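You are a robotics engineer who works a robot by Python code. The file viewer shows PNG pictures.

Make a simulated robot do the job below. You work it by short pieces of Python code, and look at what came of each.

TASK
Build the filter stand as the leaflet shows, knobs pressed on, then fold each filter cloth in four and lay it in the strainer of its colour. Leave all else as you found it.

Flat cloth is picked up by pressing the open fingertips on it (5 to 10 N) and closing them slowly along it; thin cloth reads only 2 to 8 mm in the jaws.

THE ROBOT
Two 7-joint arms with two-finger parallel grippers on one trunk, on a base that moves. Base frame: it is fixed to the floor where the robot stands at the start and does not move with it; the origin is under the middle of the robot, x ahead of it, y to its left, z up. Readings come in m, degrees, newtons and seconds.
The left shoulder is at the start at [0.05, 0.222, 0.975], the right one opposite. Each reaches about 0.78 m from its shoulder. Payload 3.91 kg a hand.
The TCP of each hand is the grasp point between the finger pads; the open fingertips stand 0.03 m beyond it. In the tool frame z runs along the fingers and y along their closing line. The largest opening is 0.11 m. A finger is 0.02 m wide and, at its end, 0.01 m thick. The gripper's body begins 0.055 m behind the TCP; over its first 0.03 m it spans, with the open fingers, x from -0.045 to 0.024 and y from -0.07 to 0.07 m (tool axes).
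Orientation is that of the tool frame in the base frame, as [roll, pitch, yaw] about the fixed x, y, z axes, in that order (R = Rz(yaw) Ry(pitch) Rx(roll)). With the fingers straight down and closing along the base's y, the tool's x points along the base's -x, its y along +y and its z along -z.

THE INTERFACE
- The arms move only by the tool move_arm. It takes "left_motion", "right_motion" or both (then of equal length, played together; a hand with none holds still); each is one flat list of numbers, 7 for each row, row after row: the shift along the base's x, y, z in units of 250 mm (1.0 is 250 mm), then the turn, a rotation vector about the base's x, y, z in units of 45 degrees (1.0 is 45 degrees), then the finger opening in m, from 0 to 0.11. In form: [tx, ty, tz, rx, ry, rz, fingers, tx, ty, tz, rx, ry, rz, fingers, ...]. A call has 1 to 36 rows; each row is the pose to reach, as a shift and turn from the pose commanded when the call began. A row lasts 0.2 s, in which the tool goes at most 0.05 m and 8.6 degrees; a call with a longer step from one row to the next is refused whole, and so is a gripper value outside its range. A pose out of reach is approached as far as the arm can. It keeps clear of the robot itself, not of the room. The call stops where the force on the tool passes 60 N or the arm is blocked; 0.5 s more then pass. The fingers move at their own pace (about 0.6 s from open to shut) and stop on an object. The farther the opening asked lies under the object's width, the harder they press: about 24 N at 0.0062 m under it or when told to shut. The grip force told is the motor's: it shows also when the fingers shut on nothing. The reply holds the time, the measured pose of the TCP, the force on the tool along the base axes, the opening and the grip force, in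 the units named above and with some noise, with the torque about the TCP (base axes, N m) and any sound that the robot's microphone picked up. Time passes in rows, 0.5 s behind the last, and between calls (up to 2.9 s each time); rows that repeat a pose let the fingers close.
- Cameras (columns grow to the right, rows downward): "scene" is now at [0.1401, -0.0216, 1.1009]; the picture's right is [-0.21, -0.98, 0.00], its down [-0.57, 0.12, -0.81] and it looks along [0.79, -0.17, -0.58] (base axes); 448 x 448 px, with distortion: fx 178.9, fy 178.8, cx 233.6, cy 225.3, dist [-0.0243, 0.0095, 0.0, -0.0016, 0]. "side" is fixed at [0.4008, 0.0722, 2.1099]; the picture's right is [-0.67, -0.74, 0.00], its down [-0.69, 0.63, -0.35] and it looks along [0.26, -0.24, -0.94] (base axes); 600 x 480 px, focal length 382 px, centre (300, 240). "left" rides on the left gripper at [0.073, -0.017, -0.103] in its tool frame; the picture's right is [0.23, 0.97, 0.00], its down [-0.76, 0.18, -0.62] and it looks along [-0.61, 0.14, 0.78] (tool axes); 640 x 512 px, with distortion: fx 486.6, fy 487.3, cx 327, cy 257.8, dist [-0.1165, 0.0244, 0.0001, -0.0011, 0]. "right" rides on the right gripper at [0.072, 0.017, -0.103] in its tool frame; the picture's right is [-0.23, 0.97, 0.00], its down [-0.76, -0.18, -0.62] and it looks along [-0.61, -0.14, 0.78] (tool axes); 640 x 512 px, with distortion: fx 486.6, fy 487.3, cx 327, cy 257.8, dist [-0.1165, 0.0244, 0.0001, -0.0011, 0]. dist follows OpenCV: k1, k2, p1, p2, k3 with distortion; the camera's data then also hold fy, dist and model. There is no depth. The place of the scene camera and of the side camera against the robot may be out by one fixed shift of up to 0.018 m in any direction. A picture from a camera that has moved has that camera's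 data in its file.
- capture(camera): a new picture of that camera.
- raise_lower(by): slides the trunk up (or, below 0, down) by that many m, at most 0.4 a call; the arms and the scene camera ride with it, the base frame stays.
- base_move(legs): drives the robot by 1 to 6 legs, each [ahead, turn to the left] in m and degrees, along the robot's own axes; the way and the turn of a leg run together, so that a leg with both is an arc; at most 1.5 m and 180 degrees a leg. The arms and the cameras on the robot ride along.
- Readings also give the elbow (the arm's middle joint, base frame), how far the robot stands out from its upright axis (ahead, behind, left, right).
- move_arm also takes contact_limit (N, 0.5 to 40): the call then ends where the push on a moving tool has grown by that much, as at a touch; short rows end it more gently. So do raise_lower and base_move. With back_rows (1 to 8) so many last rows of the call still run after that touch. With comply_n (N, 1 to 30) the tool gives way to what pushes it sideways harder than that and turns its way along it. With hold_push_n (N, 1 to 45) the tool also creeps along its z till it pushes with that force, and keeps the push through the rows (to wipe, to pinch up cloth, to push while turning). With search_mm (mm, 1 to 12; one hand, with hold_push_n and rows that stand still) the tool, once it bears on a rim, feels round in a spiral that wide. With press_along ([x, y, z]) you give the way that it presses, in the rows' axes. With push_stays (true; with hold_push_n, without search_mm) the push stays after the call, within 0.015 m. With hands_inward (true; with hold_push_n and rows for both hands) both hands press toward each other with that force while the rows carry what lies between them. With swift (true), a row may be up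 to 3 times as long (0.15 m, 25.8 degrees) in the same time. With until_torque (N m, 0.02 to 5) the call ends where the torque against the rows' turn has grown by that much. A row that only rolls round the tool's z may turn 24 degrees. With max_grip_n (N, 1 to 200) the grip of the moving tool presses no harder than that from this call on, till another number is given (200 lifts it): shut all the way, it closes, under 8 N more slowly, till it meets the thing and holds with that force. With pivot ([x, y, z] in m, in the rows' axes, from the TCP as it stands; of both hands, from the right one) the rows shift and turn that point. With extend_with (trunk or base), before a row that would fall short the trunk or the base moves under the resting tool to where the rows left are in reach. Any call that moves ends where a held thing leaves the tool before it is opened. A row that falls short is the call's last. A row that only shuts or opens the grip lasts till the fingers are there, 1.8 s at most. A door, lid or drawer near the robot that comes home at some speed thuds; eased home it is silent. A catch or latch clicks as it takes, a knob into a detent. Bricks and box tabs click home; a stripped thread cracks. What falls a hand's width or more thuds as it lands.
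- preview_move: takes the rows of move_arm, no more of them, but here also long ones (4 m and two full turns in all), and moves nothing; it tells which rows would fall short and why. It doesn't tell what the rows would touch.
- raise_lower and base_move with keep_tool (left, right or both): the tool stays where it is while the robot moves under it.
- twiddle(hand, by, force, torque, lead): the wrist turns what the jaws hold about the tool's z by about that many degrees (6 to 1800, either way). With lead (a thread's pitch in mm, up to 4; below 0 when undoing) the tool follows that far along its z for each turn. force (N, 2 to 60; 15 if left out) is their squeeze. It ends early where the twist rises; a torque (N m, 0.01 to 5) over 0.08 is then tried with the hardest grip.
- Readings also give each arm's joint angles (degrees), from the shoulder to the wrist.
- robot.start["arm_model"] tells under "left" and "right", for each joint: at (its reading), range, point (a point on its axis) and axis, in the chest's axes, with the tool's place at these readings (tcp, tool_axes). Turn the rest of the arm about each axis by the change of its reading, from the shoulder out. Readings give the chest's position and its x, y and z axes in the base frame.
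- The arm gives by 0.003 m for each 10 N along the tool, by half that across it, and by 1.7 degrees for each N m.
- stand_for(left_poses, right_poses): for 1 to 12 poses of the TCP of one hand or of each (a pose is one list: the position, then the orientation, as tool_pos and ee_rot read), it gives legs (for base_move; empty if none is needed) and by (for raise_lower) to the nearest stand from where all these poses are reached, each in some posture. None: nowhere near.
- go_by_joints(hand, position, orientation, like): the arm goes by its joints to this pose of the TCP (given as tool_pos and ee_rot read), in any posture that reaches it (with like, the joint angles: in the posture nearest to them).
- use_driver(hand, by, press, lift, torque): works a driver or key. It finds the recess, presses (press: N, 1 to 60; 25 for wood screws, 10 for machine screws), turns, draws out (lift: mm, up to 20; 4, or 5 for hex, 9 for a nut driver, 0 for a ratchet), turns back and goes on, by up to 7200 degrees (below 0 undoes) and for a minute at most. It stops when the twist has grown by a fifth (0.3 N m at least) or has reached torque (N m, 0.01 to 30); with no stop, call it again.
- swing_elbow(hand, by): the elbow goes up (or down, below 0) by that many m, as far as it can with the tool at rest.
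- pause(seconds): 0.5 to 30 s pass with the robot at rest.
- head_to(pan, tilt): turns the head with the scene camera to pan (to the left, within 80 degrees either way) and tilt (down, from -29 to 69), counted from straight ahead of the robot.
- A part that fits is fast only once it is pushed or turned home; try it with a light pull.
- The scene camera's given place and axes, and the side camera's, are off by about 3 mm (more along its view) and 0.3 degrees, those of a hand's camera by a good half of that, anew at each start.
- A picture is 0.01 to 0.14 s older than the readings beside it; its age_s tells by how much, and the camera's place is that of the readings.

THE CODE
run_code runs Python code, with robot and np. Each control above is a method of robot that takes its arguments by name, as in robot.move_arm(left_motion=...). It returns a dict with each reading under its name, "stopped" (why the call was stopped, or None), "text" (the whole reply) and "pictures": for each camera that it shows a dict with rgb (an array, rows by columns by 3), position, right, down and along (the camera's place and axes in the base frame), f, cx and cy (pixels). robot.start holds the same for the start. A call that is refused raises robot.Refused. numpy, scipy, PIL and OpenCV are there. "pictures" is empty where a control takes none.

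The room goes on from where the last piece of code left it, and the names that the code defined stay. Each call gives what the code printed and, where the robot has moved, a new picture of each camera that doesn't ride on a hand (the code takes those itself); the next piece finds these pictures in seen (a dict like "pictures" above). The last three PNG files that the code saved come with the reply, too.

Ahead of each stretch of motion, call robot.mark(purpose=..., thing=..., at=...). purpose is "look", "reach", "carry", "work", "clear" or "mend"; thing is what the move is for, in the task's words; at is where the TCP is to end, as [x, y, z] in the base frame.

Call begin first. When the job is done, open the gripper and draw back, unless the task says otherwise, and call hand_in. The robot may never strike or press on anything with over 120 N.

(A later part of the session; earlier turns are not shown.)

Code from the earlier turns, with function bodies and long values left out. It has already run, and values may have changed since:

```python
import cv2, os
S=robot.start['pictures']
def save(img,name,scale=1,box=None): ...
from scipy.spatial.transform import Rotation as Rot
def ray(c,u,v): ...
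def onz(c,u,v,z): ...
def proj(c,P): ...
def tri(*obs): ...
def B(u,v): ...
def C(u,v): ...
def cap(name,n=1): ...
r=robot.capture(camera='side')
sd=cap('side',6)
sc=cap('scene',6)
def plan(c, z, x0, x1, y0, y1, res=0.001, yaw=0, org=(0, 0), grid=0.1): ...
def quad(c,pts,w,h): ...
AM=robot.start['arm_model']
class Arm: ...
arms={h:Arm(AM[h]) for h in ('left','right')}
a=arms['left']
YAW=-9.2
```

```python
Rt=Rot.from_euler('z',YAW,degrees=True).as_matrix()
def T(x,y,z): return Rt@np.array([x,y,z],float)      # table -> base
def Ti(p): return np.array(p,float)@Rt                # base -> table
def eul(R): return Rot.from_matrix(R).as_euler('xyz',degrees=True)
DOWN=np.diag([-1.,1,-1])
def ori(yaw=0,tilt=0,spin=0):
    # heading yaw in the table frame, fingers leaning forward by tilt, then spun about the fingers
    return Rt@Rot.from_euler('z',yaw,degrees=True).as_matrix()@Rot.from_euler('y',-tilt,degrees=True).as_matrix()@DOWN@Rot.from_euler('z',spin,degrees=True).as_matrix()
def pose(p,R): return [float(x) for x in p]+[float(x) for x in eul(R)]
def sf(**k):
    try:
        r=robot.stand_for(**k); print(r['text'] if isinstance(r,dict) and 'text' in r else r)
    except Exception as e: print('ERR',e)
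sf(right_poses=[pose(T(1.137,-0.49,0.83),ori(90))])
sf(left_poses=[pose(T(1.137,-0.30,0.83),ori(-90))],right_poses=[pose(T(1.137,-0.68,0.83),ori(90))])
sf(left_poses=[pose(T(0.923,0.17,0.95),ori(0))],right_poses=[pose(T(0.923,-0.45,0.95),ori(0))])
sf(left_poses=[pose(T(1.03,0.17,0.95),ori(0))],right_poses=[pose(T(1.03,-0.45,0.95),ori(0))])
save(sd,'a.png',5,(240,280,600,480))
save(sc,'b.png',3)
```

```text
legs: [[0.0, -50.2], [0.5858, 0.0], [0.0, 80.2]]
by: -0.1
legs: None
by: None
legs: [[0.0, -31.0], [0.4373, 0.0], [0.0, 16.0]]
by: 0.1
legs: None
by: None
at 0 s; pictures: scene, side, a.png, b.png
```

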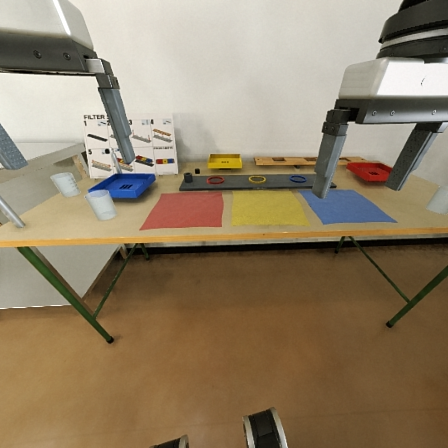

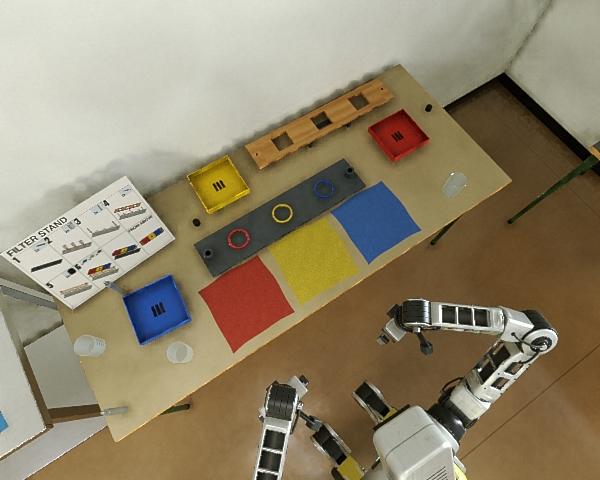

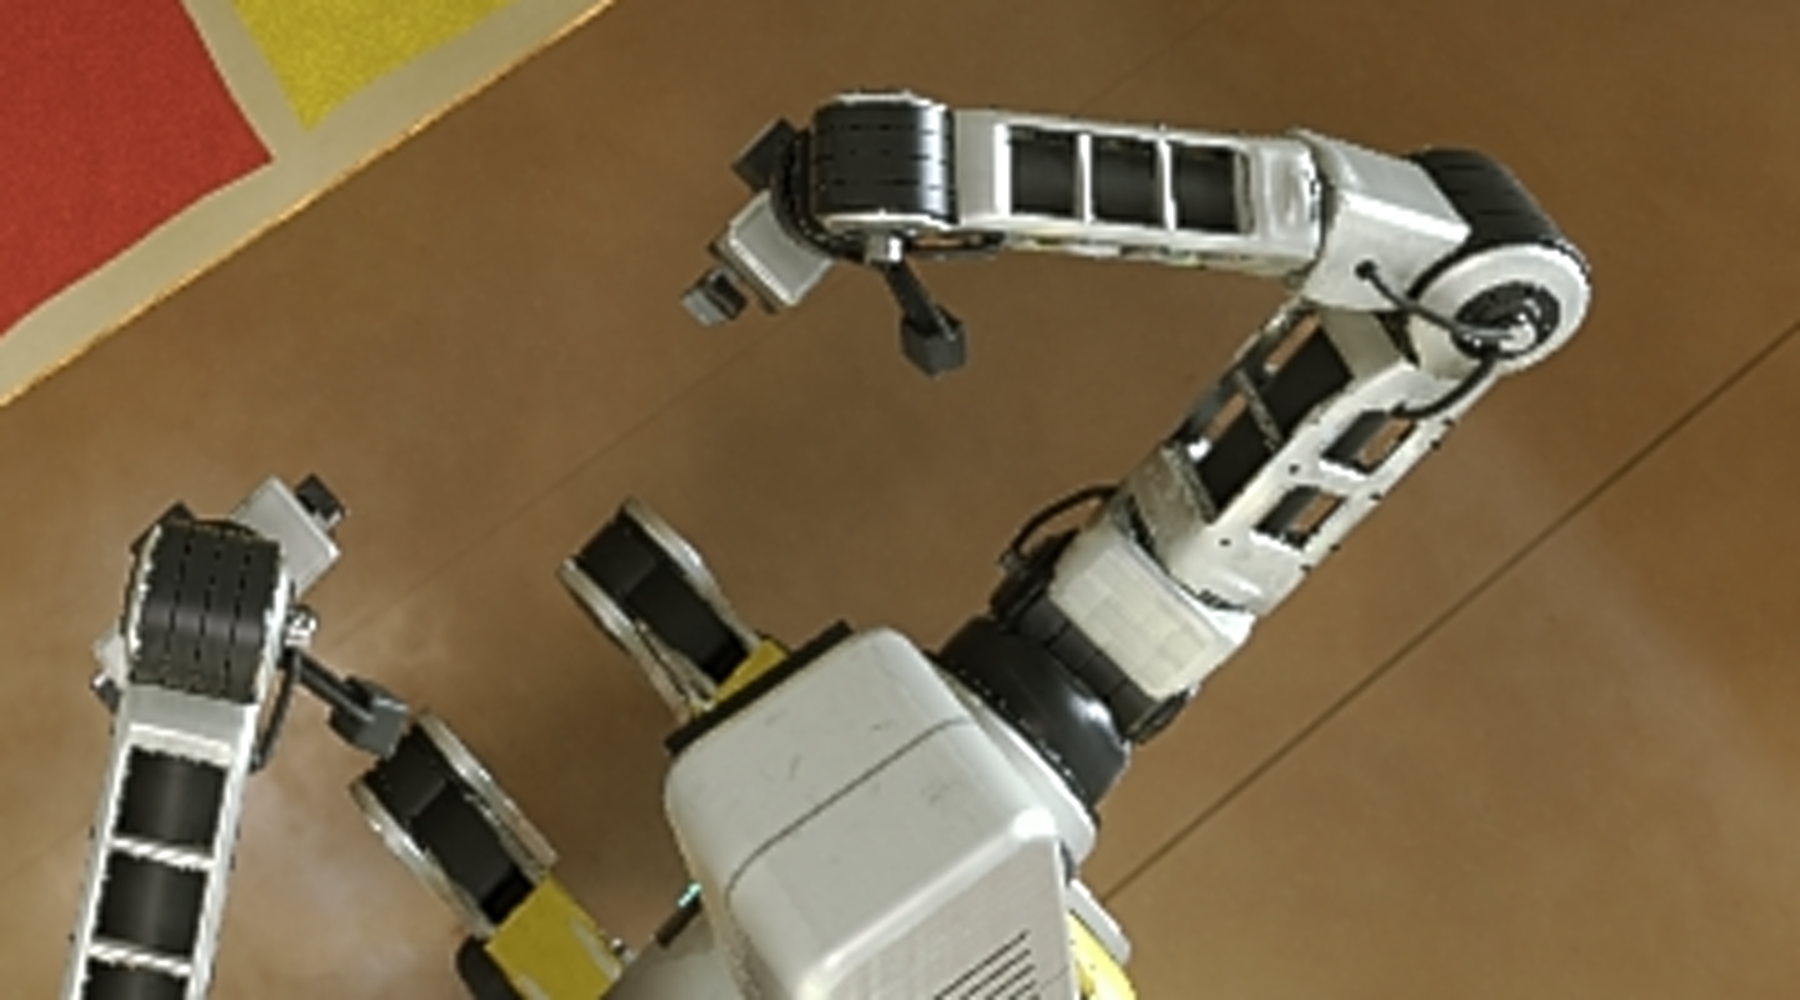

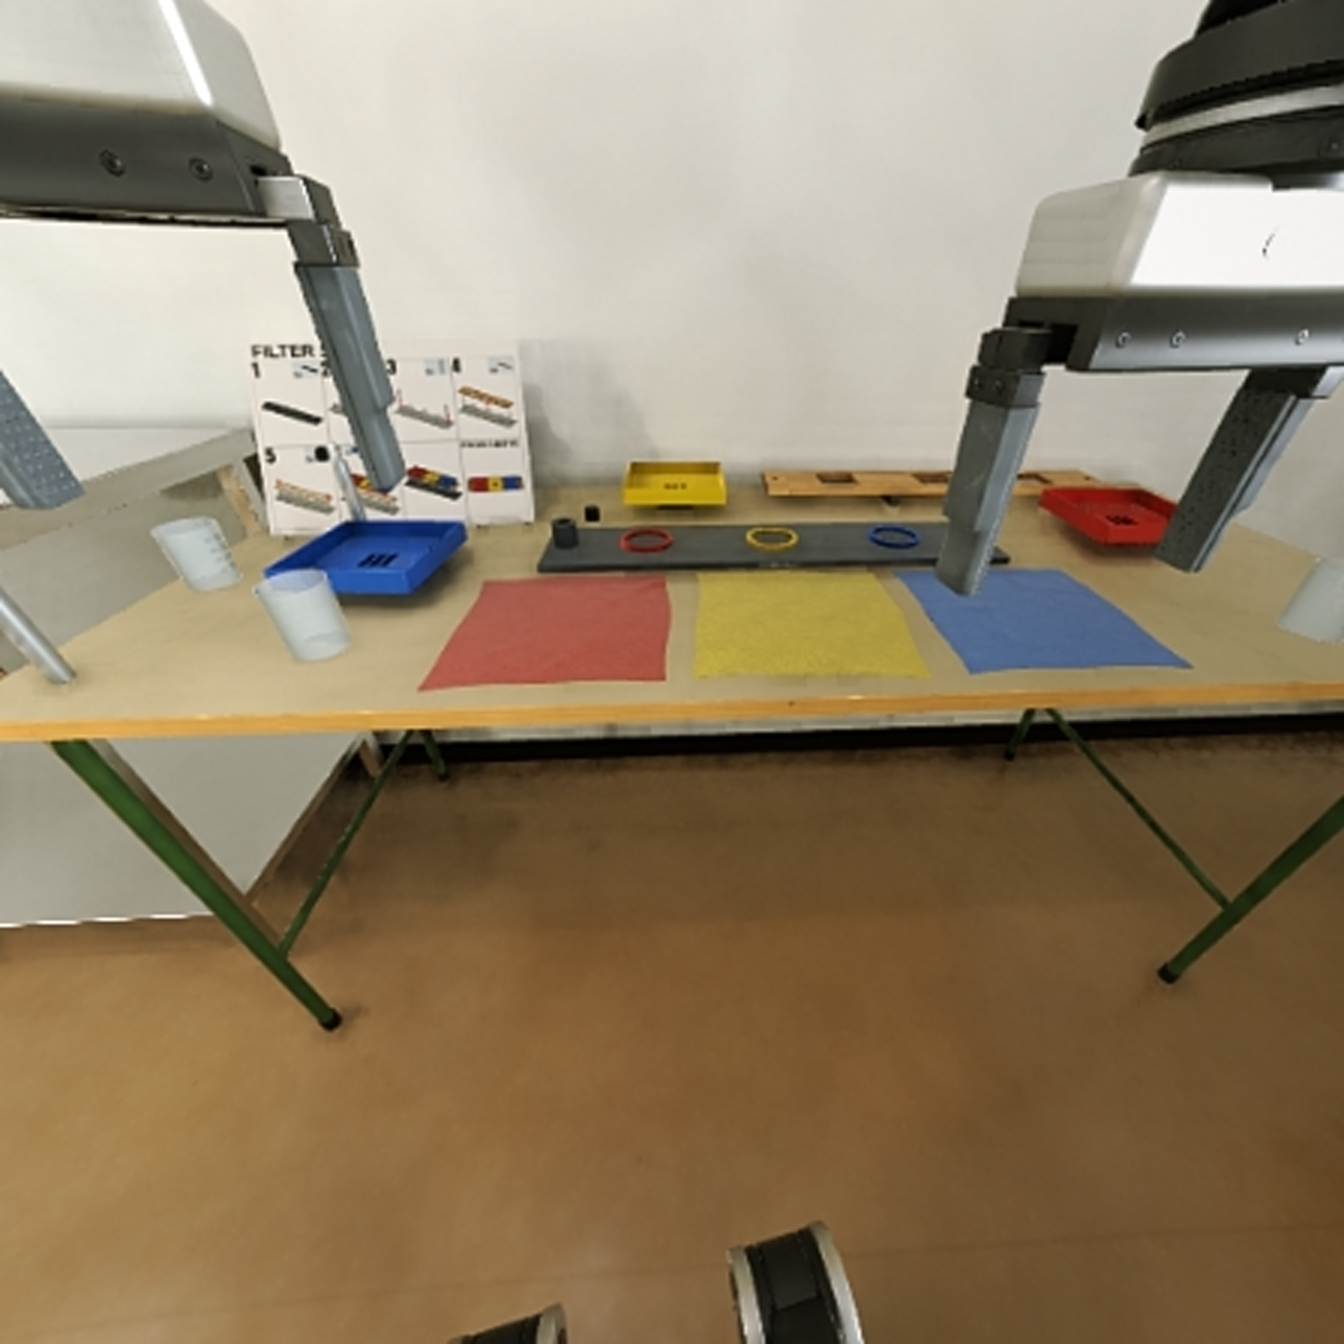

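```python
def legs_end(legs,x=0,y=0,h=0):
    h=np.radians(h)
    for d,t in legs:
        t=np.radians(t)
        if abs(t)<1e-6: x+=d*np.cos(h);y+=d*np.sin(h)
        else: x+=d/t*(np.sin(h+t)-np.sin(h));y+=-d/t*(np.cos(h+t)-np.cos(h))
        h+=t
    return x,y,np.degrees(h)
import time
t0=time.time()
for yy in (-0.6,-0.45,-0.3,-0.15,0,0.15):
  for xx in (0.98,1.0,1.02,1.04):
    r=robot.stand_for(left_poses=[pose(T(xx,yy+0.22,0.83),ori(0))],right_poses=[pose(T(xx,yy-0.22,0.83),ori(0))])
    if r.get('legs') is not None:
        x,y,h=legs_end(r['legs']);print(xx,yy,Ti([x,y,0])[:2],round(h-YAW,1),r['by'])
    else: print(xx,yy,None)
    if time.time()-t0>100: break
print(time.time()-t0)
print('legs',Ti(onz(sc,110,341,0)),Ti(onz(sc,389,326,0)))
```

```text
0.98 -0.6 [ 0.4538 -0.4586] 9.2 -0.1
1.0 -0.6 [ 0.4538 -0.4586] -5.8 -0.1
1.02 -0.6 None
1.04 -0.6 None
0.98 -0.45 [ 0.4538 -0.4586] 9.2 -0.1
1.0 -0.45 [ 0.4538 -0.4586] 9.2 -0.1
1.02 -0.45 None
1.04 -0.45 None
0.98 -0.3 [ 0.4421 -0.3843] 9.2 -0.1
1.0 -0.3 [ 0.4421 -0.3843] -5.8 -0.1
1.02 -0.3 None
1.04 -0.3 None
0.98 -0.15 [ 0.4562 -0.0024] 9.2 -0.1
1.0 -0.15 [ 0.4562 -0.0024] -5.8 -0.1
1.02 -0.15 None
1.04 -0.15 None
0.98 0 [ 0.4562 -0.0024] 9.2 -0.1
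1.0 0 [ 0.4562 -0.0024] 9.2 -0.1
1.02 0 [ 0.4562 -0.0024] -5.8 -0.1
1.04 0 None
0.98 0.15 [0.4442 0.0719] 9.2 -0.1
1.0 0.15 [0.4442 0.0719] -5.8 -0.1
1.02 0.15 None
1.04 0.15 None
3.357489585876465
legs [0.603  0.6669 0.    ] [ 0.5947 -0.9544  0.    ]
at 0 s; pictures: scene, side
```

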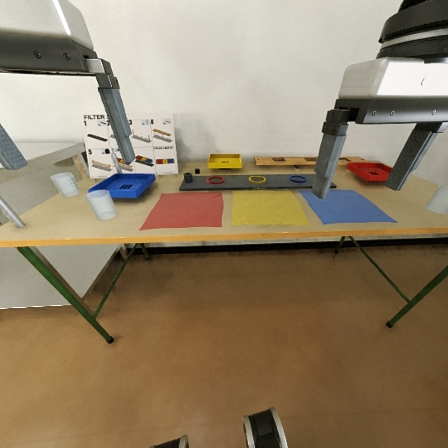

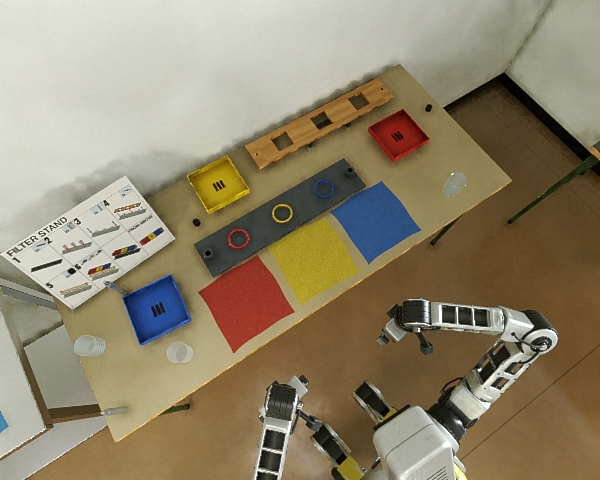

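```python
cl=cap('left',3);cr=cap('right',3)
for n,o in [('red NL',[(cl,323.5,248),B(440,520),C(701,909)]),('red NR',[(cr,548,260),B(768,507),C(883,786)]),('yel NL',[(cr,518,265),B(806,502),C(904,768)]),('yel NR',[(cr,261,268),B(1122,503),C(1079,664)]),('blu NL',[(cr,218,276),B(1175,497),C(1107,643)])]:
    print(n,[Ti(onz(*x,0.775))[:2] for x in o],Ti(tri(o[0],o[2])[0]),Ti(tri(o[0],o[1])[0]))
print('edge',[Ti(onz(cl,u,v,0.775)) for u,v in [(0,113),(300,213),(480,277)]],[Ti(onz(cr,u,v,0.775)) for u,v in [(0,260),(300,243),(520,229)]])
def RX(a): 
    c,s=np.cos(a),np.sin(a);return np.array([[1,0,0],[0,c,-s],[0,s,c]])
def RY(a): 
    c,s=np.cos(a),np.sin(a);return np.array([[c,0,s],[0,1,0],[-s,0,c]])
def RZ(a): 
    c,s=np.cos(a),np.sin(a);return np.array([[c,-s,0],[s,c,0],[0,0,1]])
LIM=arms['left'].lim
def ik_all(hand,p,R,n=120):
    # p,R in chest frame; returns all postures (deg), margins, elbows
    s=1 if hand=='left' else -1
    Sh=np.array([0.05,s*0.2222,0]);W=p-0.19*R[:,2]-Sh;d=np.linalg.norm(W)
    u=np.array([0.02,0,-0.2976]);f=np.array([-0.02,0,-0.288])
    qs=np.radians(np.linspace(8,144,300));ds=np.array([np.linalg.norm(u+RY(-q)@f) for q in qs])
    if d>ds[0] or d<ds[-1]: return np.zeros((0,7)),np.zeros(0),np.zeros((0,3))
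    q4=np.interp(-d,-ds,qs);w=u+RY(-q4)@f
    R0=Rot.align_vectors([W/d],[w/np.linalg.norm(w)])[0]
    Rs=Rot.from_rotvec(np.outer(np.linspace(-np.pi,np.pi,n,endpoint=False),W/d))*R0
    e=Rs.as_euler('YXZ');El=Rs.apply(u)+Sh
    Rw=(Rs*Rot.from_euler('y',-q4)).inv()*Rot.from_matrix(R@DOWN)
    w3=Rw.as_euler('ZYZ')
    out=[];E=[]
    for b1 in (0,1):
        e1=e if b1==0 else np.stack([e[:,0]+np.pi,np.pi-e[:,1],e[:,2]+np.pi],1)
        for b2 in (0,1):
            w1=w3 if b2==0 else np.stack([w3[:,0]+np.pi,-w3[:,1],w3[:,2]+np.pi],1)
            q=np.degrees(np.stack([-e1[:,0],s*e1[:,1],s*e1[:,2],np.full(n,q4),s*w1[:,0],-w1[:,1],s*w1[:,2]],1))
            q=(q+180)%360-180;out.append(q);E.append(El)
    q=np.concatenate(out);E=np.concatenate(E)
    m=np.minimum(q-LIM[:,0],LIM[:,1]-q).min(1)
    k=m>0
    return q[k],m[k],E[k]
import warnings;warnings.filterwarnings('ignore')
def chest_of(stand,zc):
    Rc=Rt@RZ(np.radians(stand[2]));return T(stand[0],stand[1],zc),Rc
def feas(hand,p,R,stand,zc,show=True,name=''):
    c,Rc=chest_of(stand,zc);pc=Rc.T@(p-c);Rr=Rc.T@R
    s=1 if hand=='left' else -1
    d=np.linalg.norm(pc-0.19*Rr[:,2]-np.array([0.05,s*0.2222,0]))
    q,m,E=ik_all(hand,pc,Rr)
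    if len(q)==0: print(name,hand,'d=%.3f'%d,'none');return
    for sg in (1,-1):
        k=np.where(q[:,5]*sg>0)[0]
        if len(k):
            i=k[np.argmax(m[k])];print(name,hand,'d=%.3f'%d,'n',len(k),'m %.0f'%m[i],q[i].round(0),'elbow z %.2f'%(E[i,2]+zc))
st=robot.start
R=Rot.from_euler('xyz',st['left_ee_rot'],degrees=True).as_matrix()
q,m,E=ik_all('left',np.array(st['left_tool_pos'])-[0,0,0.975],R,720);i=np.argmin(np.abs(q-st['left_joint angles']).max(1));print(q[i],st['left_joint angles'])
R=Rot.from_euler('xyz',st['right_ee_rot'],degrees=True).as_matrix()
q,m,E=ik_all('right',np.array(st['right_tool_pos'])-[0,0,0.975],R,720);i=np.argmin(np.abs(q-st['right_joint angles']).max(1));print(q[i],st['right_joint angles'])
for zc in (0.975,1.1):
  A=(0.43,-0.05,0);print('--- zc',zc)
  feas('left',T(0.673,0.408,0.84),ori(0),A,zc,name='cupA')
  feas('left',T(0.853,0.643,0.84),ori(50,25),A,zc,name='cupB')
  feas('right',T(0.659,-0.754,0.84),ori(-30),A,zc,name='cupC')
  feas('left',T(0.923,-0.141,0.86),ori(-20),A,zc,name='ringY')
  feas('left',T(0.975,0.487,0.9),ori(30,20),A,zc,name='post1')
  feas('left',T(0.624,0.648,0.9),ori(40,0),A,zc,name='post2')
  Bs=(0.44,-0.45,0)
  for sp in (0,180):
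    feas('left',T(1.17,-0.215,0.82),ori(0,50,sp),Bs,zc,name='shelf%d'%sp)
    feas('right',T(1.17,-0.77,0.82),ori(0,50,sp),Bs,zc,name='shelf%d'%sp)
    feas('left',T(0.91,0.135,0.93),ori(0,50,sp),Bs,zc,name='shelfP%d'%sp)
    feas('right',T(0.91,-0.417,0.93),ori(0,50,sp),Bs,zc,name='shelfP%d'%sp)
```

```text
red NL [array([0.5786, 0.2546]), array([0.5882, 0.2633]), array([0.5865, 0.2708])] [0.5916 0.2667 0.7542] [0.5672 0.2505 0.7906]
red NR [array([0.5798, 0.0055]), array([0.592 , 0.0146]), array([0.5904, 0.0256])] [0.5967 0.0208 0.7511] [0.5875 0.0117 0.7726]
yel NL [array([ 0.5838, -0.0234]), array([ 0.5971, -0.0151]), array([ 0.5946, -0.0064])] [ 0.6002 -0.0112  0.7529] [ 0.5911 -0.018   0.7736]
yel NR [array([ 0.5695, -0.2704]), array([ 0.5828, -0.263 ]), array([ 0.5844, -0.2522])] [ 0.5896 -0.2688  0.747 ] [ 0.5784 -0.2674  0.7723]
blu NL [array([ 0.5764, -0.3139]), array([ 0.5886, -0.3089]), array([ 0.5871, -0.2964])] [ 0.5899 -0.3113  0.7567] [ 0.5824 -0.3111  0.7746]
edge [array([ 0.5474, -0.0677,  0.775 ]), array([0.5476, 0.2173, 0.775 ]), array([0.5504, 0.4276, 0.775 ])] [array([ 0.541 , -0.5299,  0.775 ]), array([ 0.5427, -0.2301,  0.775 ]), array([ 0.5411, -0.0288,  0.775 ])]
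[ 146.8959   24.4752 -114.8339   85.8923  -40.3754   98.0459 -126.5712] [146.8, 24.5, -114.7, 85.9, -40.4, 98.1, -126.6]
[  -9.5144  133.2214   40.2355  110.967   -40.8836   94.4629 -137.2788] [-9.5, 133.2, 40.2, 111.0, -40.9, 94.5, -137.2]
--- zc 0.975
cupA left d=0.310 n 58 m 20 [150.   2. 121. 124.  36.  44.  97.] elbow z 1.23
cupA left d=0.310 n 63 m 20 [ 150.    2.  121.  124. -144.  -44.  -83.] elbow z 1.23
cupB left d=0.522 n 109 m 28 [102.  21.  97.  62.  89.  65. 144.] elbow z 1.03
cupB left d=0.522 n 120 m 45 [105.  22. 101.  62. -96. -62. -36.] elbow z 1.04
cupC right d=0.517 n 108 m 42 [128.  39. 104.  64.  45.  72. 118.] elbow z 1.10
cupC right d=0.517 n 101 m 38 [ 120.   38.   99.   64. -124.  -77.  -67.] elbow z 1.08
ringY left d=0.548 n 39 m 13 [ 100.  -10.  -90.   50.  -82.   95. -139.] elbow z 1.02
ringY left d=0.548 n 39 m 13 [100. -10. -90.  50.  98. -95.  41.] elbow z 1.02
post1 left d=0.532 n 106 m 25 [103.   4.  89.  58.  90.  80. 147.] elbow z 1.04
post1 left d=0.532 n 119 m 35 [ 115.   59. -112.   58.   91.  -79.   27.] elbow z 1.04
post2 left d=0.510 n 83 m 36 [133.  36.  93.  67.  46.  79. 122.] elbow z 1.13
post2 left d=0.510 n 88 m 33 [ 129.   36.   90.   67. -129.  -82.  -60.] elbow z 1.12
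shelf0 left d=0.536 n 61 m 38 [  95.   28. -108.   56. -112.   38. -134.] elbow z 0.99
shelf0 left d=0.536 n 78 m 52 [ 87.  29. -91.  56.  59. -44.  41.] elbow z 0.96
shelf0 right d=0.544 n 70 m 21 [ 100.   33. -122.   52.  -89.   28. -151.] elbow z 1.01
shelf0 right d=0.544 n 96 m 50 [ 88.  36. -94.  52.  72. -38.  26.] elbow z 0.97
shelfP0 left d=0.461 n 119 m 37 [127.  14. 110.  84. 102.  73.  78.] elbow z 1.14
shelfP0 left d=0.461 n 125 m 54 [ 93.  93. -78.  84.  97. -55. -11.] elbow z 0.98
shelfP0 right d=0.383 n 43 m 32 [ 119.    9. -103.  106. -114.   81.  -78.] elbow z 1.12
shelfP0 right d=0.383 n 43 m 32 [ 119.    9. -103.  106.   66.  -81.  102.] elbow z 1.12
shelf180 left d=0.536 n 61 m 47 [  90.   29.  -98.   56. -117.   42.   43.] elbow z 0.97
shelf180 left d=0.536 n 68 m 38 [  95.   28. -108.   56.   68.  -38. -134.] elbow z 0.99
shelf180 right d=0.544 n 80 m 50 [  88.   36.  -94.   52. -108.   38.   26.] elbow z 0.97
shelf180 right d=0.544 n 84 m 21 [ 100.   33. -122.   52.   91.  -28. -151.] elbow z 1.01
shelfP180 left d=0.461 n 119 m 54 [ 93.  93. -78.  84. -83.  55. -11.] elbow z 0.98
shelfP180 left d=0.461 n 125 m 37 [127.  14. 110.  84. -78. -73.  78.] elbow z 1.14
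shelfP180 right d=0.383 n 43 m 32 [ 119.    9. -103.  106. -114.   81.  102.] elbow z 1.12
shelfP180 right d=0.383 n 43 m 32 [ 119.    9. -103.  106.   66.  -81.  -78.] elbow z 1.12
--- zc 1.1
cupA left d=0.313 n 84 m 21 [120.   6. 125. 123.  80.  43.  65.] elbow z 1.24
cupA left d=0.313 n 101 m 21 [ 120.    6.  125.  123. -100.  -43. -115.] elbow z 1.24
cupB left d=0.528 n 104 m 32 [ 93.  25. 113.  60.  92.  50. 140.] elbow z 1.10
cupB left d=0.528 n 117 m 58 [ 62.  80. -74.  60.  77. -57.  35.] elbow z 1.07
cupC right d=0.519 n 134 m 40 [ 93.  40. 107.  64.  80.  74. 108.] elbow z 1.10
cupC right d=0.519 n 144 m 46 [ 37. 101. -68.  64. 113. -67. -10.] elbow z 1.13
ringY left d=0.545 n 46 m 13 [  84.  -10.  -91.   52.  -95.   86. -139.] elbow z 1.07
ringY left d=0.545 n 46 m 13 [ 84. -10. -91.  52.  85. -86.  41.] elbow z 1.07
post1 left d=0.522 n 97 m 28 [102.   5. 115.  62.  79.  57. 143.] elbow z 1.15
post1 left d=0.522 n 111 m 47 [ 91.  63. -96.  62.  82. -68.  31.] elbow z 1.10
post2 left d=0.497 n 83 m 44 [113.  40. 103.  72.  64.  70. 115.] elbow z 1.18
post2 left d=0.497 n 108 m 44 [ 113.   40.  103.   72. -116.  -70.  -65.] elbow z 1.18
shelf0 left d=0.557 n 77 m 41 [  79.   23. -104.   44. -123.   27. -130.] elbow z 1.04
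shelf0 left d=0.557 n 96 m 42 [ 61.  20. -55.  44.  33. -40.  28.] elbow z 0.97
shelf0 right d=0.566 n 68 m 20 [  83.   27. -119.   39.  -91.   17. -152.] elbow z 1.06
shelf0 right d=0.566 n 97 m 37 [  80.   28. -109.   39.   81.  -20.   27.] elbow z 1.05
shelfP0 left d=0.457 n 120 m 38 [ -8. 109. -24.  85. -25.  16. 131.] elbow z 1.18
shelfP0 left d=0.457 n 128 m 59 [ -7.  68.  24.  85.  79. -55. -16.] elbow z 0.99
shelfP0 right d=0.378 n 46 m 29 [ 102.    6. -110.  108. -134.   82.  -68.] elbow z 1.16
shelfP0 right d=0.378 n 59 m 30 [ 100.    7. -108.  108.   45.  -84.  110.] elbow z 1.15
shelf180 left d=0.557 n 77 m 41 [  79.   23. -104.   44. -123.   27.   50.] elbow z 1.04
shelf180 left d=0.557 n 86 m 42 [  79.   23. -104.   44.   57.  -27. -130.] elbow z 1.04
shelf180 right d=0.566 n 80 m 37 [  80.   28. -109.   39.  -99.   20.   27.] elbow z 1.05
shelf180 right d=0.566 n 85 m 22 [ 58.  -1.  35.  39.  -7. -45. 150.] elbow z 0.96
shelfP180 left d=0.457 n 120 m 59 [  -7.   68.   24.   85. -101.   55.  -16.] elbow z 0.99
shelfP180 left d=0.457 n 128 m 36 [103.  15. 111.  85. -55. -79.  70.] elbow z 1.16
shelfP180 right d=0.378 n 46 m 29 [ 102.    6. -110.  108. -134.   82.  112.] elbow z 1.16
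shelfP180 right d=0.378 n 59 m 30 [ 100.    7. -108.  108.   45.  -84.  -70.] elbow z 1.15
at 0 s; pictures: none, as the robot has not moved
```

```python
for zz in (0.9,1.0,1.1,1.2):
  for xx in (0.98,1.0,1.02):
    yy=0
    r=robot.stand_for(left_poses=[pose(T(xx,yy+0.22,zz),ori(0,0,180))],right_poses=[pose(T(xx,yy-0.22,zz),ori(0,0,180))])
    if r.get('legs') is not None:
        x,y,h=legs_end(r['legs']);print(xx,zz,Ti([x,y,0])[:2],round(h-YAW,1),r['by'])
    else: print(xx,zz,None)
ST=dict(robot.start)
def upd(r):
    for k,v in r.items():
        if k!='pictures': ST[k]=v
    return r
def cur(h): return np.array(ST[h+'_tool_pos'],float),Rot.from_euler('xyz',ST[h+'_ee_rot'],degrees=True).as_matrix()
GRIP={'left':0.11,'right':0.11}
def lerp(a,b,t):
    return (a[0]+(b[0]-a[0])*t, Rot.from_rotvec(Rot.from_matrix(b[1]@a[1].T).as_rotvec()*t).as_matrix()@a[1], a[2]+(b[2]-a[2])*t)
def cost(a,b,v,w): return max(np.linalg.norm(a[0]-b[0])/v,np.degrees(Rot.from_matrix(b[1]@a[1].T).magnitude())/w,1e-6)
def dense(pts,blend):
    out=[pts[0]];n=len(pts);prev=pts[0]
    for i in range(1,n):
        if i<n-1:
            b=blend[i-1] if isinstance(blend,(list,tuple)) else blend
            f0=min(0.5,b/max(np.linalg.norm(pts[i][0]-pts[i-1][0]),1e-6));f1=min(0.5,b/max(np.linalg.norm(pts[i][0]-pts[i+1][0]),1e-6))
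            A=lerp(pts[i],pts[i-1],f0);Bb=lerp(pts[i],pts[i+1],f1)
            out+=[lerp(prev,A,t) for t in np.linspace(0,1,21)[1:]]
            out+=[lerp(lerp(A,pts[i],t),lerp(pts[i],Bb,t),t) for t in np.linspace(0,1,21)[1:]]
            prev=Bb
        else: out+=[lerp(prev,pts[i],t) for t in np.linspace(0,1,21)[1:]]
    return out
def track(h,wps,v=0.044,w=7.8,blend=0.06,n=None,ramp=(1.5,2.5),start=None):
    p0,R0=cur(h) if start is None else start[:2]
    pts=[(p0,R0,GRIP[h] if start is None else start[2])]
    for x in wps:
        pts.append((np.array(x[0],float),pts[-1][1] if len(x)<2 or x[1] is None else x[1],pts[-1][2] if len(x)<3 or x[2] is None else x[2]))
    D=dense(pts,blend);u=np.concatenate([[0],np.cumsum([cost(D[i],D[i+1],v,w) for i in range(len(D)-1)])])
    L=u[-1];ta,tb=ramp
    N=max(int(np.ceil(L+(ta+tb)/2)),2) if n is None else n
    tt=np.linspace(0,N,N*20+1);vel=np.minimum(1,np.minimum((tt+1e-3)/max(ta,1e-3),(N-tt+1e-3)/max(tb,1e-3)));s=np.concatenate([[0],np.cumsum((vel[1:]+vel[:-1])/2)]);s=s/s[-1]*L
    res=[]
    for k in range(1,N+1):
        x=s[k*20];i=min(np.searchsorted(u,x,side='right')-1,len(D)-2);res.append(lerp(D[i],D[i+1],min(1,(x-u[i])/(u[i+1]-u[i]))))
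    return res
def torows(h,tr,start=None):
    p0,R0=cur(h) if start is None else start[:2]
    rows=[];pv=np.zeros(3)
    for p,R,g in tr:
        rv=Rot.from_matrix(R@R0.T).as_rotvec();m=np.linalg.norm(rv)
        if m>1e-6:
            alt=rv*(m-2*np.pi)/m
            if np.linalg.norm(alt-pv)<np.linalg.norm(rv-pv): rv=alt
        pv=rv
        rows+=[float(x) for x in (p-p0)/0.25]+[float(x) for x in np.degrees(rv)/45]+[float(np.clip(g,0,0.11))]
    return rows
def hdesc(R):
    Rl=Rt.T@R;z=Rl[:,2];y=Rl[:,1]
    return 'z%s y%s'%(z.round(3),y.round(3))
def show(r=None,hands=('left','right')):
    if r is not None and r.get('stopped'): print('STOPPED:',r['stopped'])
    if r is not None:
        for l in r['text'].split('\n'):
            if not any(l.startswith(k) for k in ('t:','left_','right_','trunk travel','robot x','stands out','chest ','head pan')): print('  >',l)
    for h in hands:
        p,R=cur(h);print('t=%.1f'%ST['t'],h,'T',Ti(p),hdesc(R),'F',Ti(ST[h+'_force']).round(1),'M',Ti(ST[h+'_moment']).round(2),'w',ST[h+'_gripper_width'],'gf',ST[h+'_finger_force'],'\n     q',ST[h+'_joint angles'],'el',Ti(ST[h+'_elbow']).round(3))
def prev(**trs):
    k={}
    for h,tr in trs.items():
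        if len(tr)>36: tr=[tr[i] for i in np.linspace(0,len(tr)-1,36).round().astype(int)]
        k[h+'_motion']=torows(h,tr)
    r=robot.preview_move(**k);print('PREVIEW',{h:len(t) for h,t in trs.items()},r['text']);return r
def play(left=None,right=None,quiet=False,**kw):
    trs={h:list(t) for h,t in (('left',left),('right',right)) if t is not None}
    n=max(len(t) for t in trs.values())
    for h in trs: trs[h]+=[trs[h][-1]]*(n-len(trs[h]))
    r=upd(robot.move_arm(**{h+'_motion':torows(h,t) for h,t in trs.items()},**kw))
    for h in trs: GRIP[h]=trs[h][-1][2]
    if not quiet: show(r,tuple(trs))
    return r
def mark(purpose,thing,at): robot.mark(purpose=purpose,thing=thing,at=[float(x) for x in at])
def base_now():
    x,y,h=ST['robot x, y, heading'];t=Ti([x,y,0]);return t[0],t[1],h-YAW
from scipy.optimize import least_squares
b0=base_now();print(b0)
def two_arcs(goal):
    def f(z):
        e=legs_end([[z[0],z[1]],[z[0],z[2]]],*base_now());return [e[0]-goal[0],e[1]-goal[1],(e[2]-goal[2])/100]
    z=least_squares(f,[0.2,0,0]).x;return [[float(z[0]),float(z[1])],[float(z[0]),float(z[2])]]
print(two_arcs((0.425,-0.07,0)))
```

```text
0.98 0.9 [ 0.4562 -0.0024] 9.2 -0.1
1.0 0.9 None
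1.02 0.9 None
0.98 1.0 None
1.0 1.0 None
1.02 1.0 None
0.98 1.1 None
1.0 1.1 None
1.02 1.1 None
0.98 1.2 None
1.0 1.2 None
1.02 1.2 None
(np.float64(-0.002521374846774416), np.float64(-0.0013201018453336433), 9.1)
[[0.21879835323382055, -31.888372182863776], [0.21879835323382055, 22.78837218286557]]
at 0 s; pictures: scene, side
```

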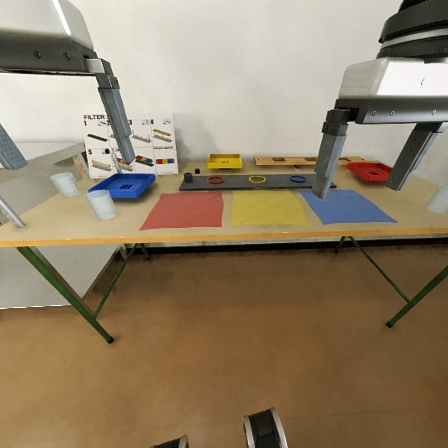

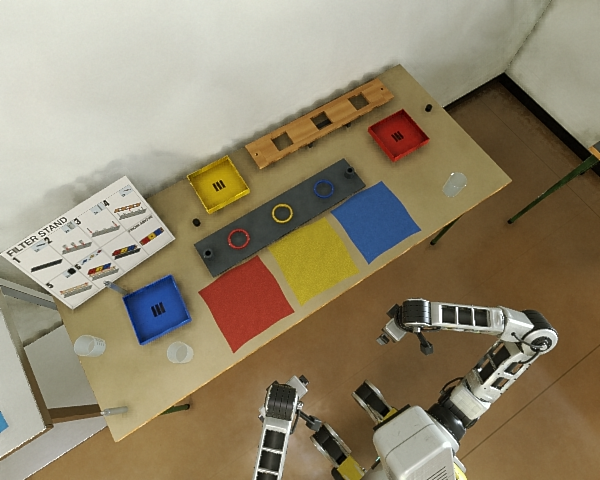

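```python
res={}
t0=time.time()
for zz in (0.7,0.8,0.9,0.95,1.0,1.05,1.1,1.2,1.3):
  for yy in (-0.45,-0.35,-0.25,-0.15,-0.05,0.05,0.15):
    for xx in (0.88,0.9,0.92,0.94,0.96,0.98,1.0):
      r=robot.stand_for(left_poses=[pose(T(xx,yy+0.22,zz),ori(0,0,180))],right_poses=[pose(T(xx,yy-0.22,zz),ori(0,0,180))])
      if r.get('legs') is not None:
        x,y,h=legs_end(r['legs']);res.setdefault(r['by'],set()).add((round(float(Ti([x,y,0])[0]),3),round(float(h-YAW))))
      else: break
    if time.time()-t0>100: break
for k in sorted(res): print(k,sorted(res[k])[-8:])
```

```text
-0.1 [(0.442, -6), (0.442, 9), (0.444, -6), (0.444, 9), (0.454, -6), (0.454, 9), (0.456, -6), (0.456, 9)]
0.0 [(0.394, 9), (0.406, -6)]
0.1 [(0.38, -6), (0.382, -6), (0.382, 9), (0.394, -6), (0.394, 9), (0.406, -6), (0.408, -6)]
0.2 [(0.38, 9), (0.382, -6), (0.382, 9), (0.392, 9), (0.394, -6), (0.394, 9), (0.406, -6), (0.408, -6)]
at 0 s; pictures: scene, side
```

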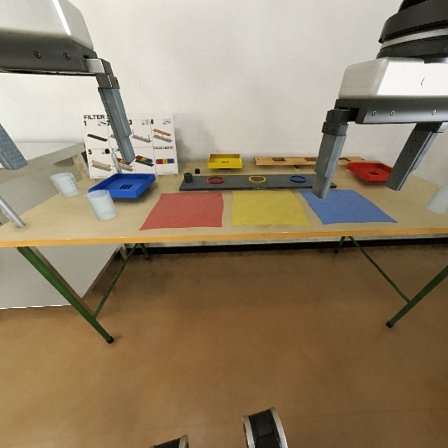

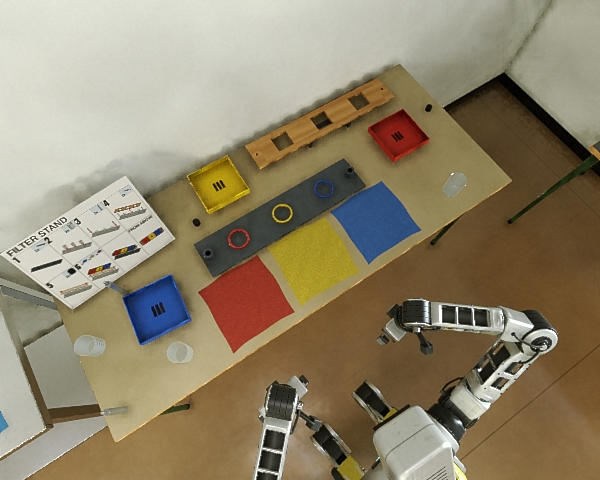

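```python
legs=two_arcs((0.40,-0.07,0));print(legs)
mark('reach','cup',T(0.85,0.635,0.84))
r=upd(robot.base_move(legs=legs));print(r['text']);print(base_now());show()
sd=cap('side',3);sc=cap('scene',3);cl=cap('left',2);cr=cap('right',2)
save(sc,'a.png',3);save(np.hstack([cl['rgb'],cr['rgb']]),'b.png');save(sd,'c.png',3,(100,150,550,480))
print({k:v for k,v in sd.items() if k!='rgb'})
```

```text
[[0.206498559367502, -33.00058249589967], [0.206498559367502, 23.900582495890156]]
t: 3.5
left_tool_pos: [0.7893, -0.0877, 1.0694]
left_ee_rot: [180.0, 0.0, 170.8]
left_force: [0.1, -0.5, 0.2]
left_moment: [0.17, 0.01, 0.09]
left_gripper_width: 0.11
left_finger_force: 0.0
left_joint angles: [146.8, 24.5, -114.6, 85.8, -40.5, 98.2, -126.6]
left_elbow: [0.648, 0.158, 1.203]
right_tool_pos: [0.6633, -0.4286, 1.0294]
right_ee_rot: [-179.9, -0.3, 170.5]
right_force: [1.2, -0.6, 0.5]
right_moment: [-0.12, 0.15, 0.04]
right_gripper_width: 0.11
right_finger_force: 0.1
right_joint angles: [-9.5, 133.3, 40.3, 110.9, -40.9, 94.6, -137.3]
right_elbow: [0.418, -0.574, 1.1829]
trunk travel left (down, up): [-0.217, 0.265]
robot x, y, heading: [0.3896, -0.1365, -9.5]
stands out: [0.44, 0.29, 0.4, 0.5]
chest position: [0.388, -0.1338, 0.975]
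chest axes: [[0.987, -0.1607, -0.0001], [0.1607, 0.987, -0.0001], [0.0001, 0.0, 1.0]]
head pan, tilt: [-12.2, 35.6]
(np.float64(0.40641207099237153), np.float64(-0.072454389457724), -0.3000000000000007)
t=3.5 left T [0.7932 0.0396 1.0694] z[-0.  0. -1.] y[-0.  1.  0.] F [ 0.2 -0.5  0.2] M [0.17 0.04 0.09] w 0.11 gf 0.0 
     q [146.8, 24.5, -114.6, 85.8, -40.5, 98.2, -126.6] el [0.614 0.26  1.203]
t=3.5 right T [ 0.7233 -0.317   1.0294] z[-0.005 -0.002 -1.   ] y[ 0.005  1.    -0.002] F [ 1.3 -0.4  0.5] M [-0.14  0.13  0.04] w 0.11 gf 0.1 
     q [-9.5, 133.3, 40.3, 110.9, -40.9, 94.6, -137.3] el [ 0.504 -0.5    1.183]
{'position': array([0.4008, 0.0722, 2.1099]), 'right': array([-0.6739, -0.7388,  0.    ]), 'down': array([-0.6919,  0.6312, -0.3505]), 'along': array([ 0.259 , -0.2362, -0.9366]), 'f': 381.9, 'cx': 300.0, 'cy': 240.0, 'age_s': 0.043}
at 4 s; pictures: scene, side, a.png, b.png, c.png
```

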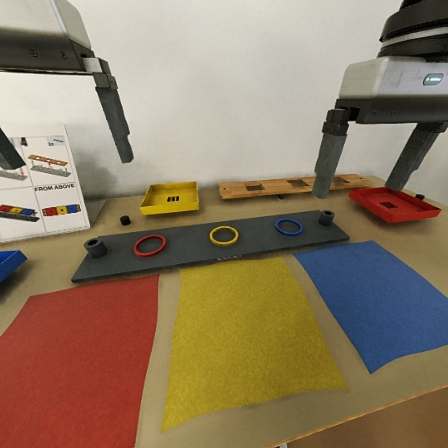

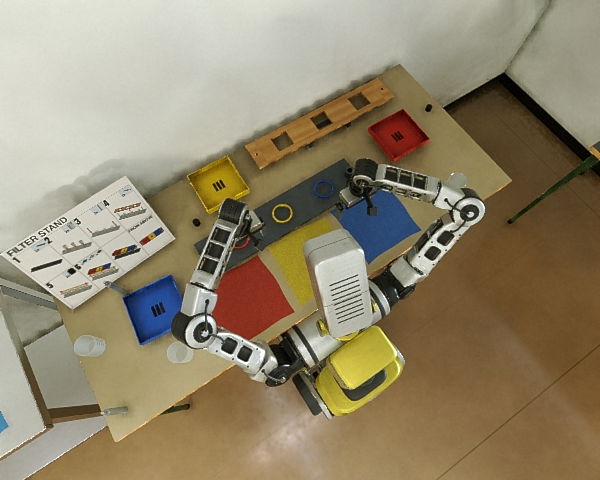

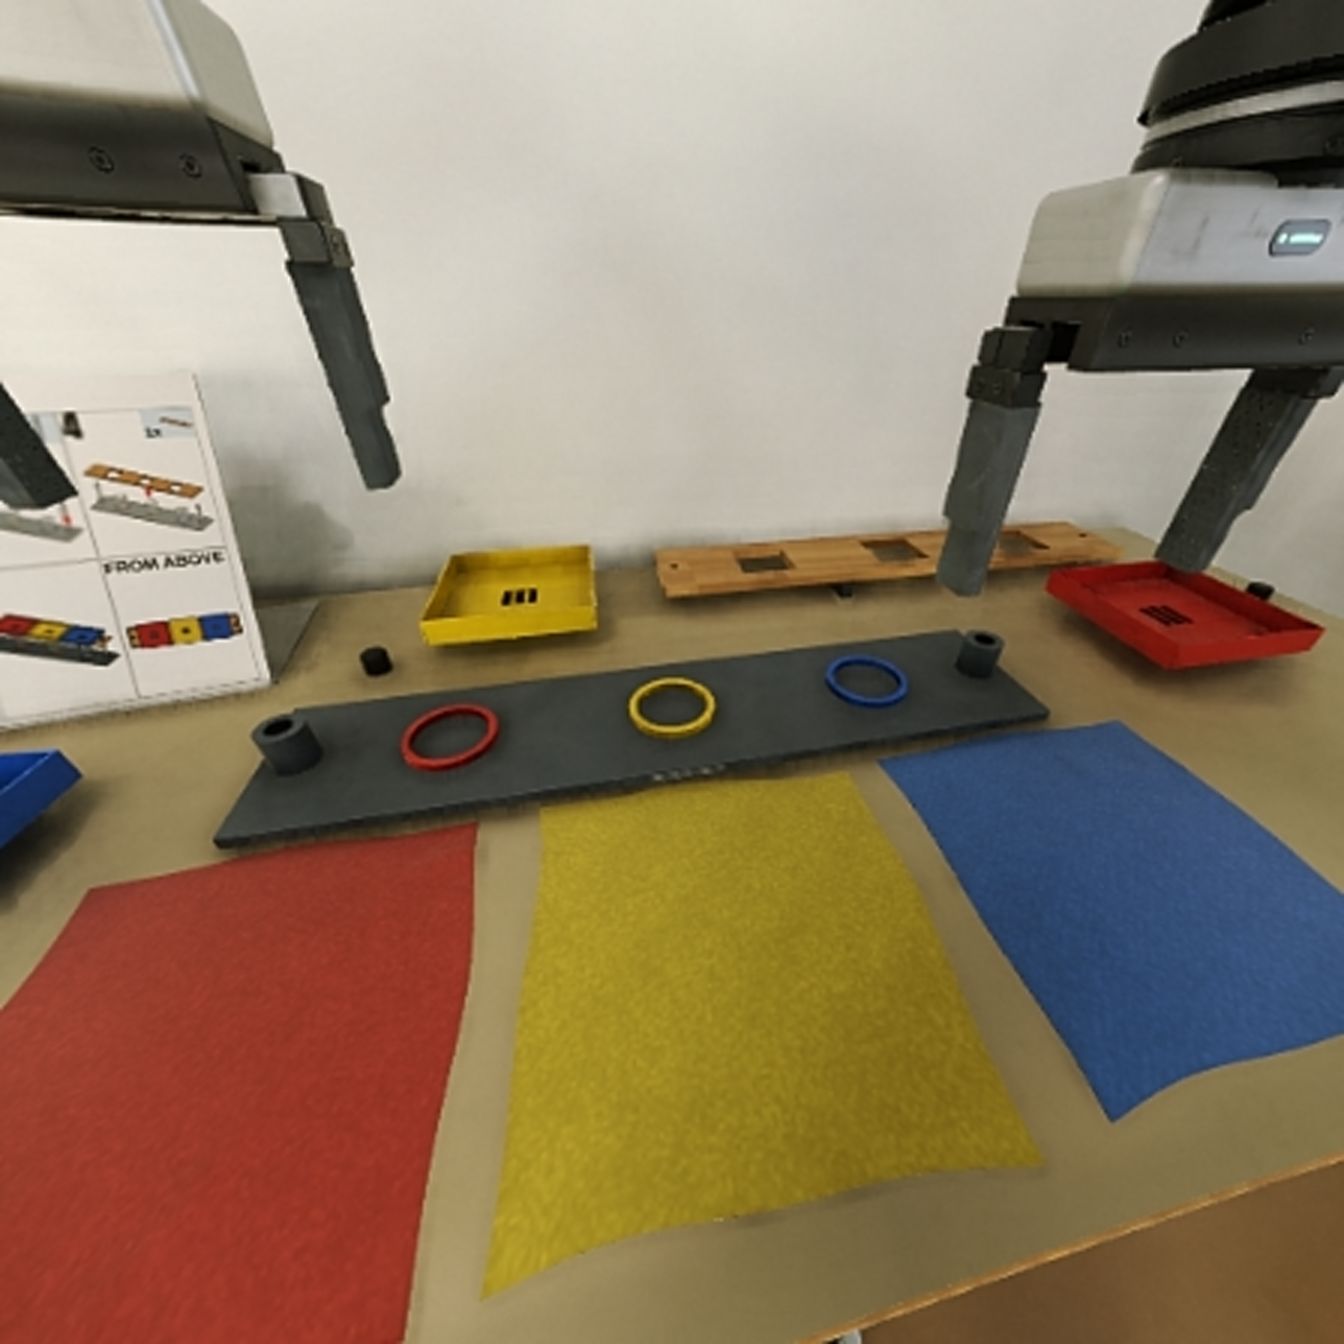

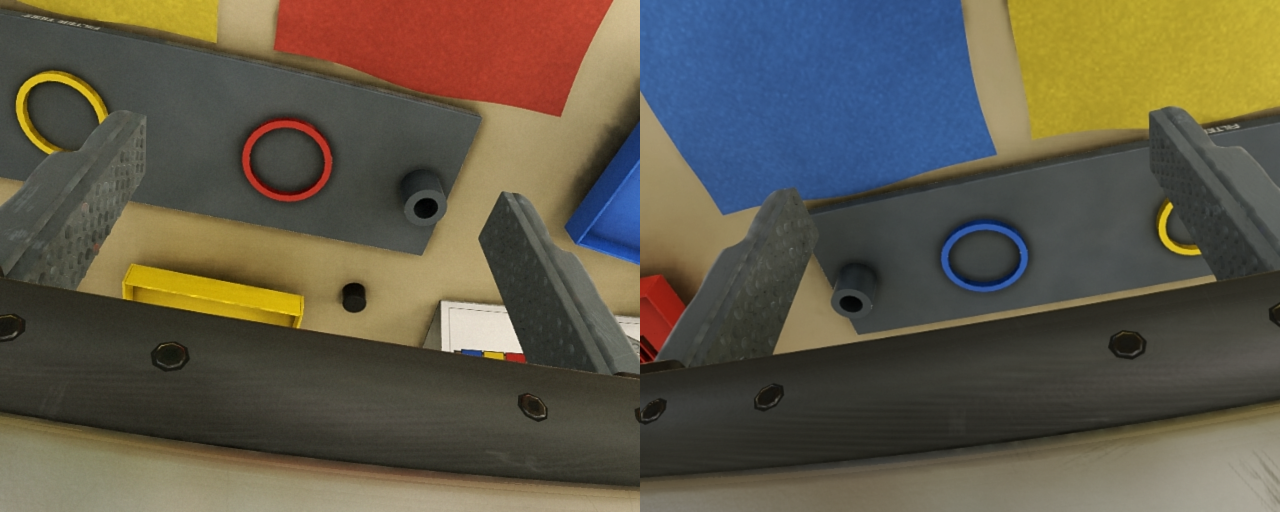

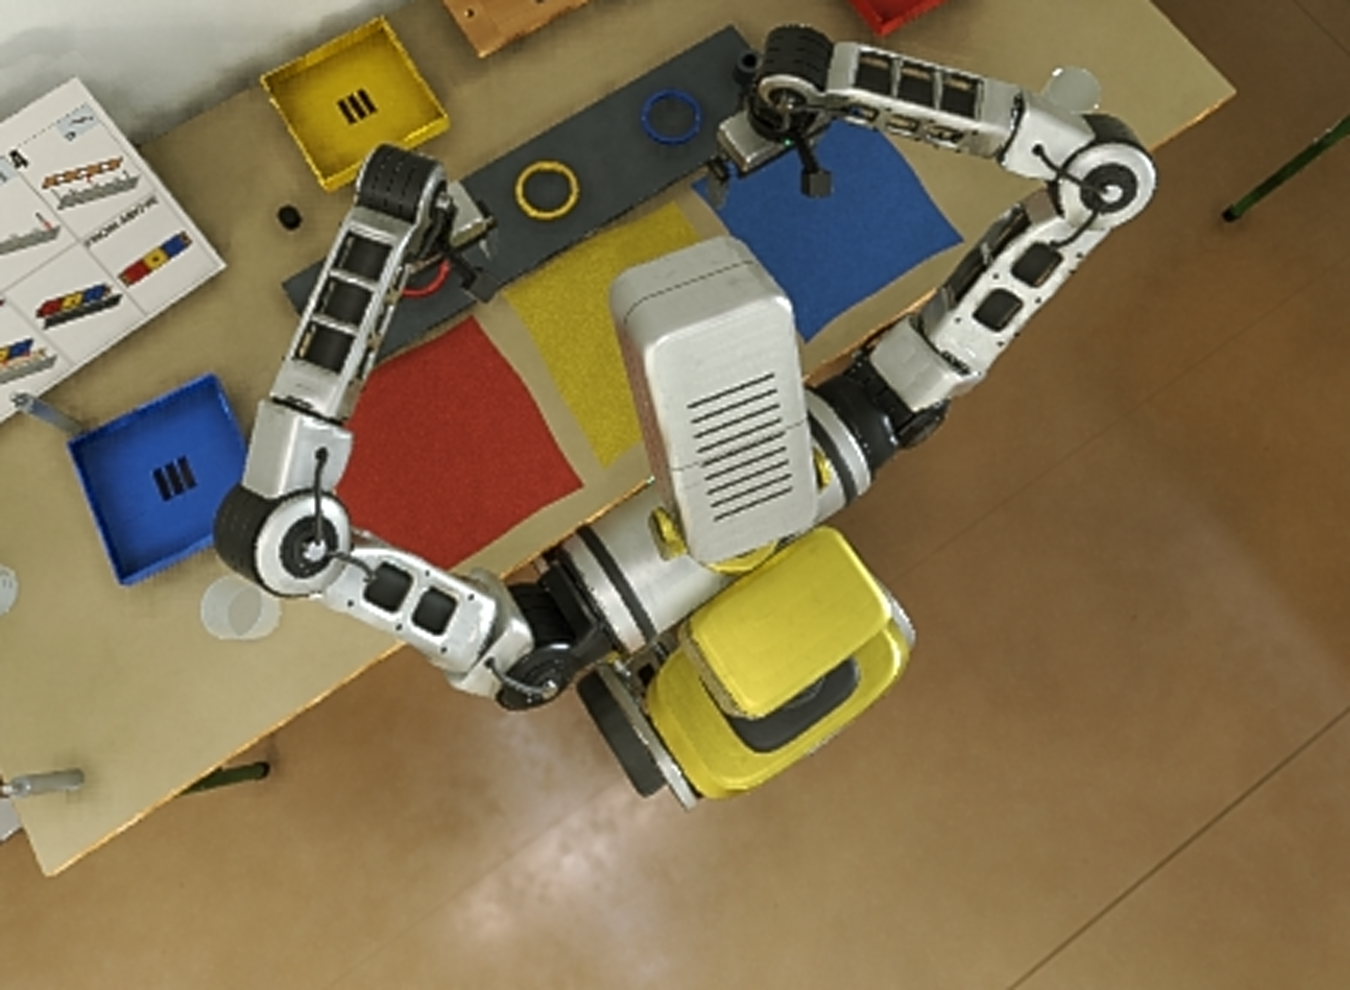

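```python
PICS={'l0':cl,'r0':cr,'s0':sc,'side0':sd}
def crop(c,u,v,r=40,s=6,marks=None):
    u0,v0=int(u)-r,int(v)-r
    M=np.array([[s,0,-(u0)*s+(s-1)/2],[0,s,-(v0)*s+(s-1)/2]],float)
    im=cv2.warpAffine(np.ascontiguousarray(c['rgb']),M,(2*r*s,2*r*s),flags=cv2.INTER_CUBIC)
    for k in range((u0//10+1)*10,u0+2*r,10):
        x=int((k-u0)*s+(s-1)/2);cv2.line(im,(x,0),(x,6),(255,0,255),1);
        if k%20==0: cv2.putText(im,str(k),(x-12,18),0,0.4,(255,0,255),1)
    for k in range((v0//10+1)*10,v0+2*r,10):
        y=int((k-v0)*s+(s-1)/2);cv2.line(im,(0,y),(6,y),(255,0,255),1)
        if k%20==0: cv2.putText(im,str(k),(8,y+4),0,0.4,(255,0,255),1)
    if marks is not None:
        for m in np.atleast_2d(marks): cv2.circle(im,(int(round((m[0]-u0)*s+(s-1)/2)),int(round((m[1]-v0)*s+(s-1)/2))),1,(0,255,0),-1)
    return im
def gam(im,g=0.6): return (255*(im/255.)**g).astype(np.uint8)
def circ(cen,r,n=48,a0=0,a1=360):
    a=np.radians(np.linspace(a0,a1,n,endpoint=(a1-a0<360)));return np.array(cen)+np.stack([r*np.cos(a),r*np.sin(a),0*a],1)
def tile(ims,cols):
    h=max(i.shape[0] for i in ims);w=max(i.shape[1] for i in ims);rows=(len(ims)+cols-1)//cols
    o=np.zeros((rows*h,cols*w,3),np.uint8)
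    for k,i in enumerate(ims): o[(k//cols)*h:(k//cols)*h+i.shape[0],(k%cols)*w:(k%cols)*w+i.shape[1]]=i
    return o
save(tile([gam(crop(cl,288,160,55,5)),gam(crop(cl,424,200,34,8)),gam(crop(cl,354,297,25,11)),gam(crop(cr,345,255,55,5)),gam(crop(cr,214,295,34,8)),gam(crop(cl,62,115,55,5))],3),'a.png')
save(tile([gam(crop(sc,150,245,25,11)),gam(crop(sc,95,247,25,11)),gam(crop(sc,125,220,25,11)),gam(crop(sc,289,226,25,11)),gam(crop(sc,327,217,25,11)),gam(crop(sc,224,235,25,11))],3),'b.png')
```

```text
at 4 s; pictures: a.png, b.png
```

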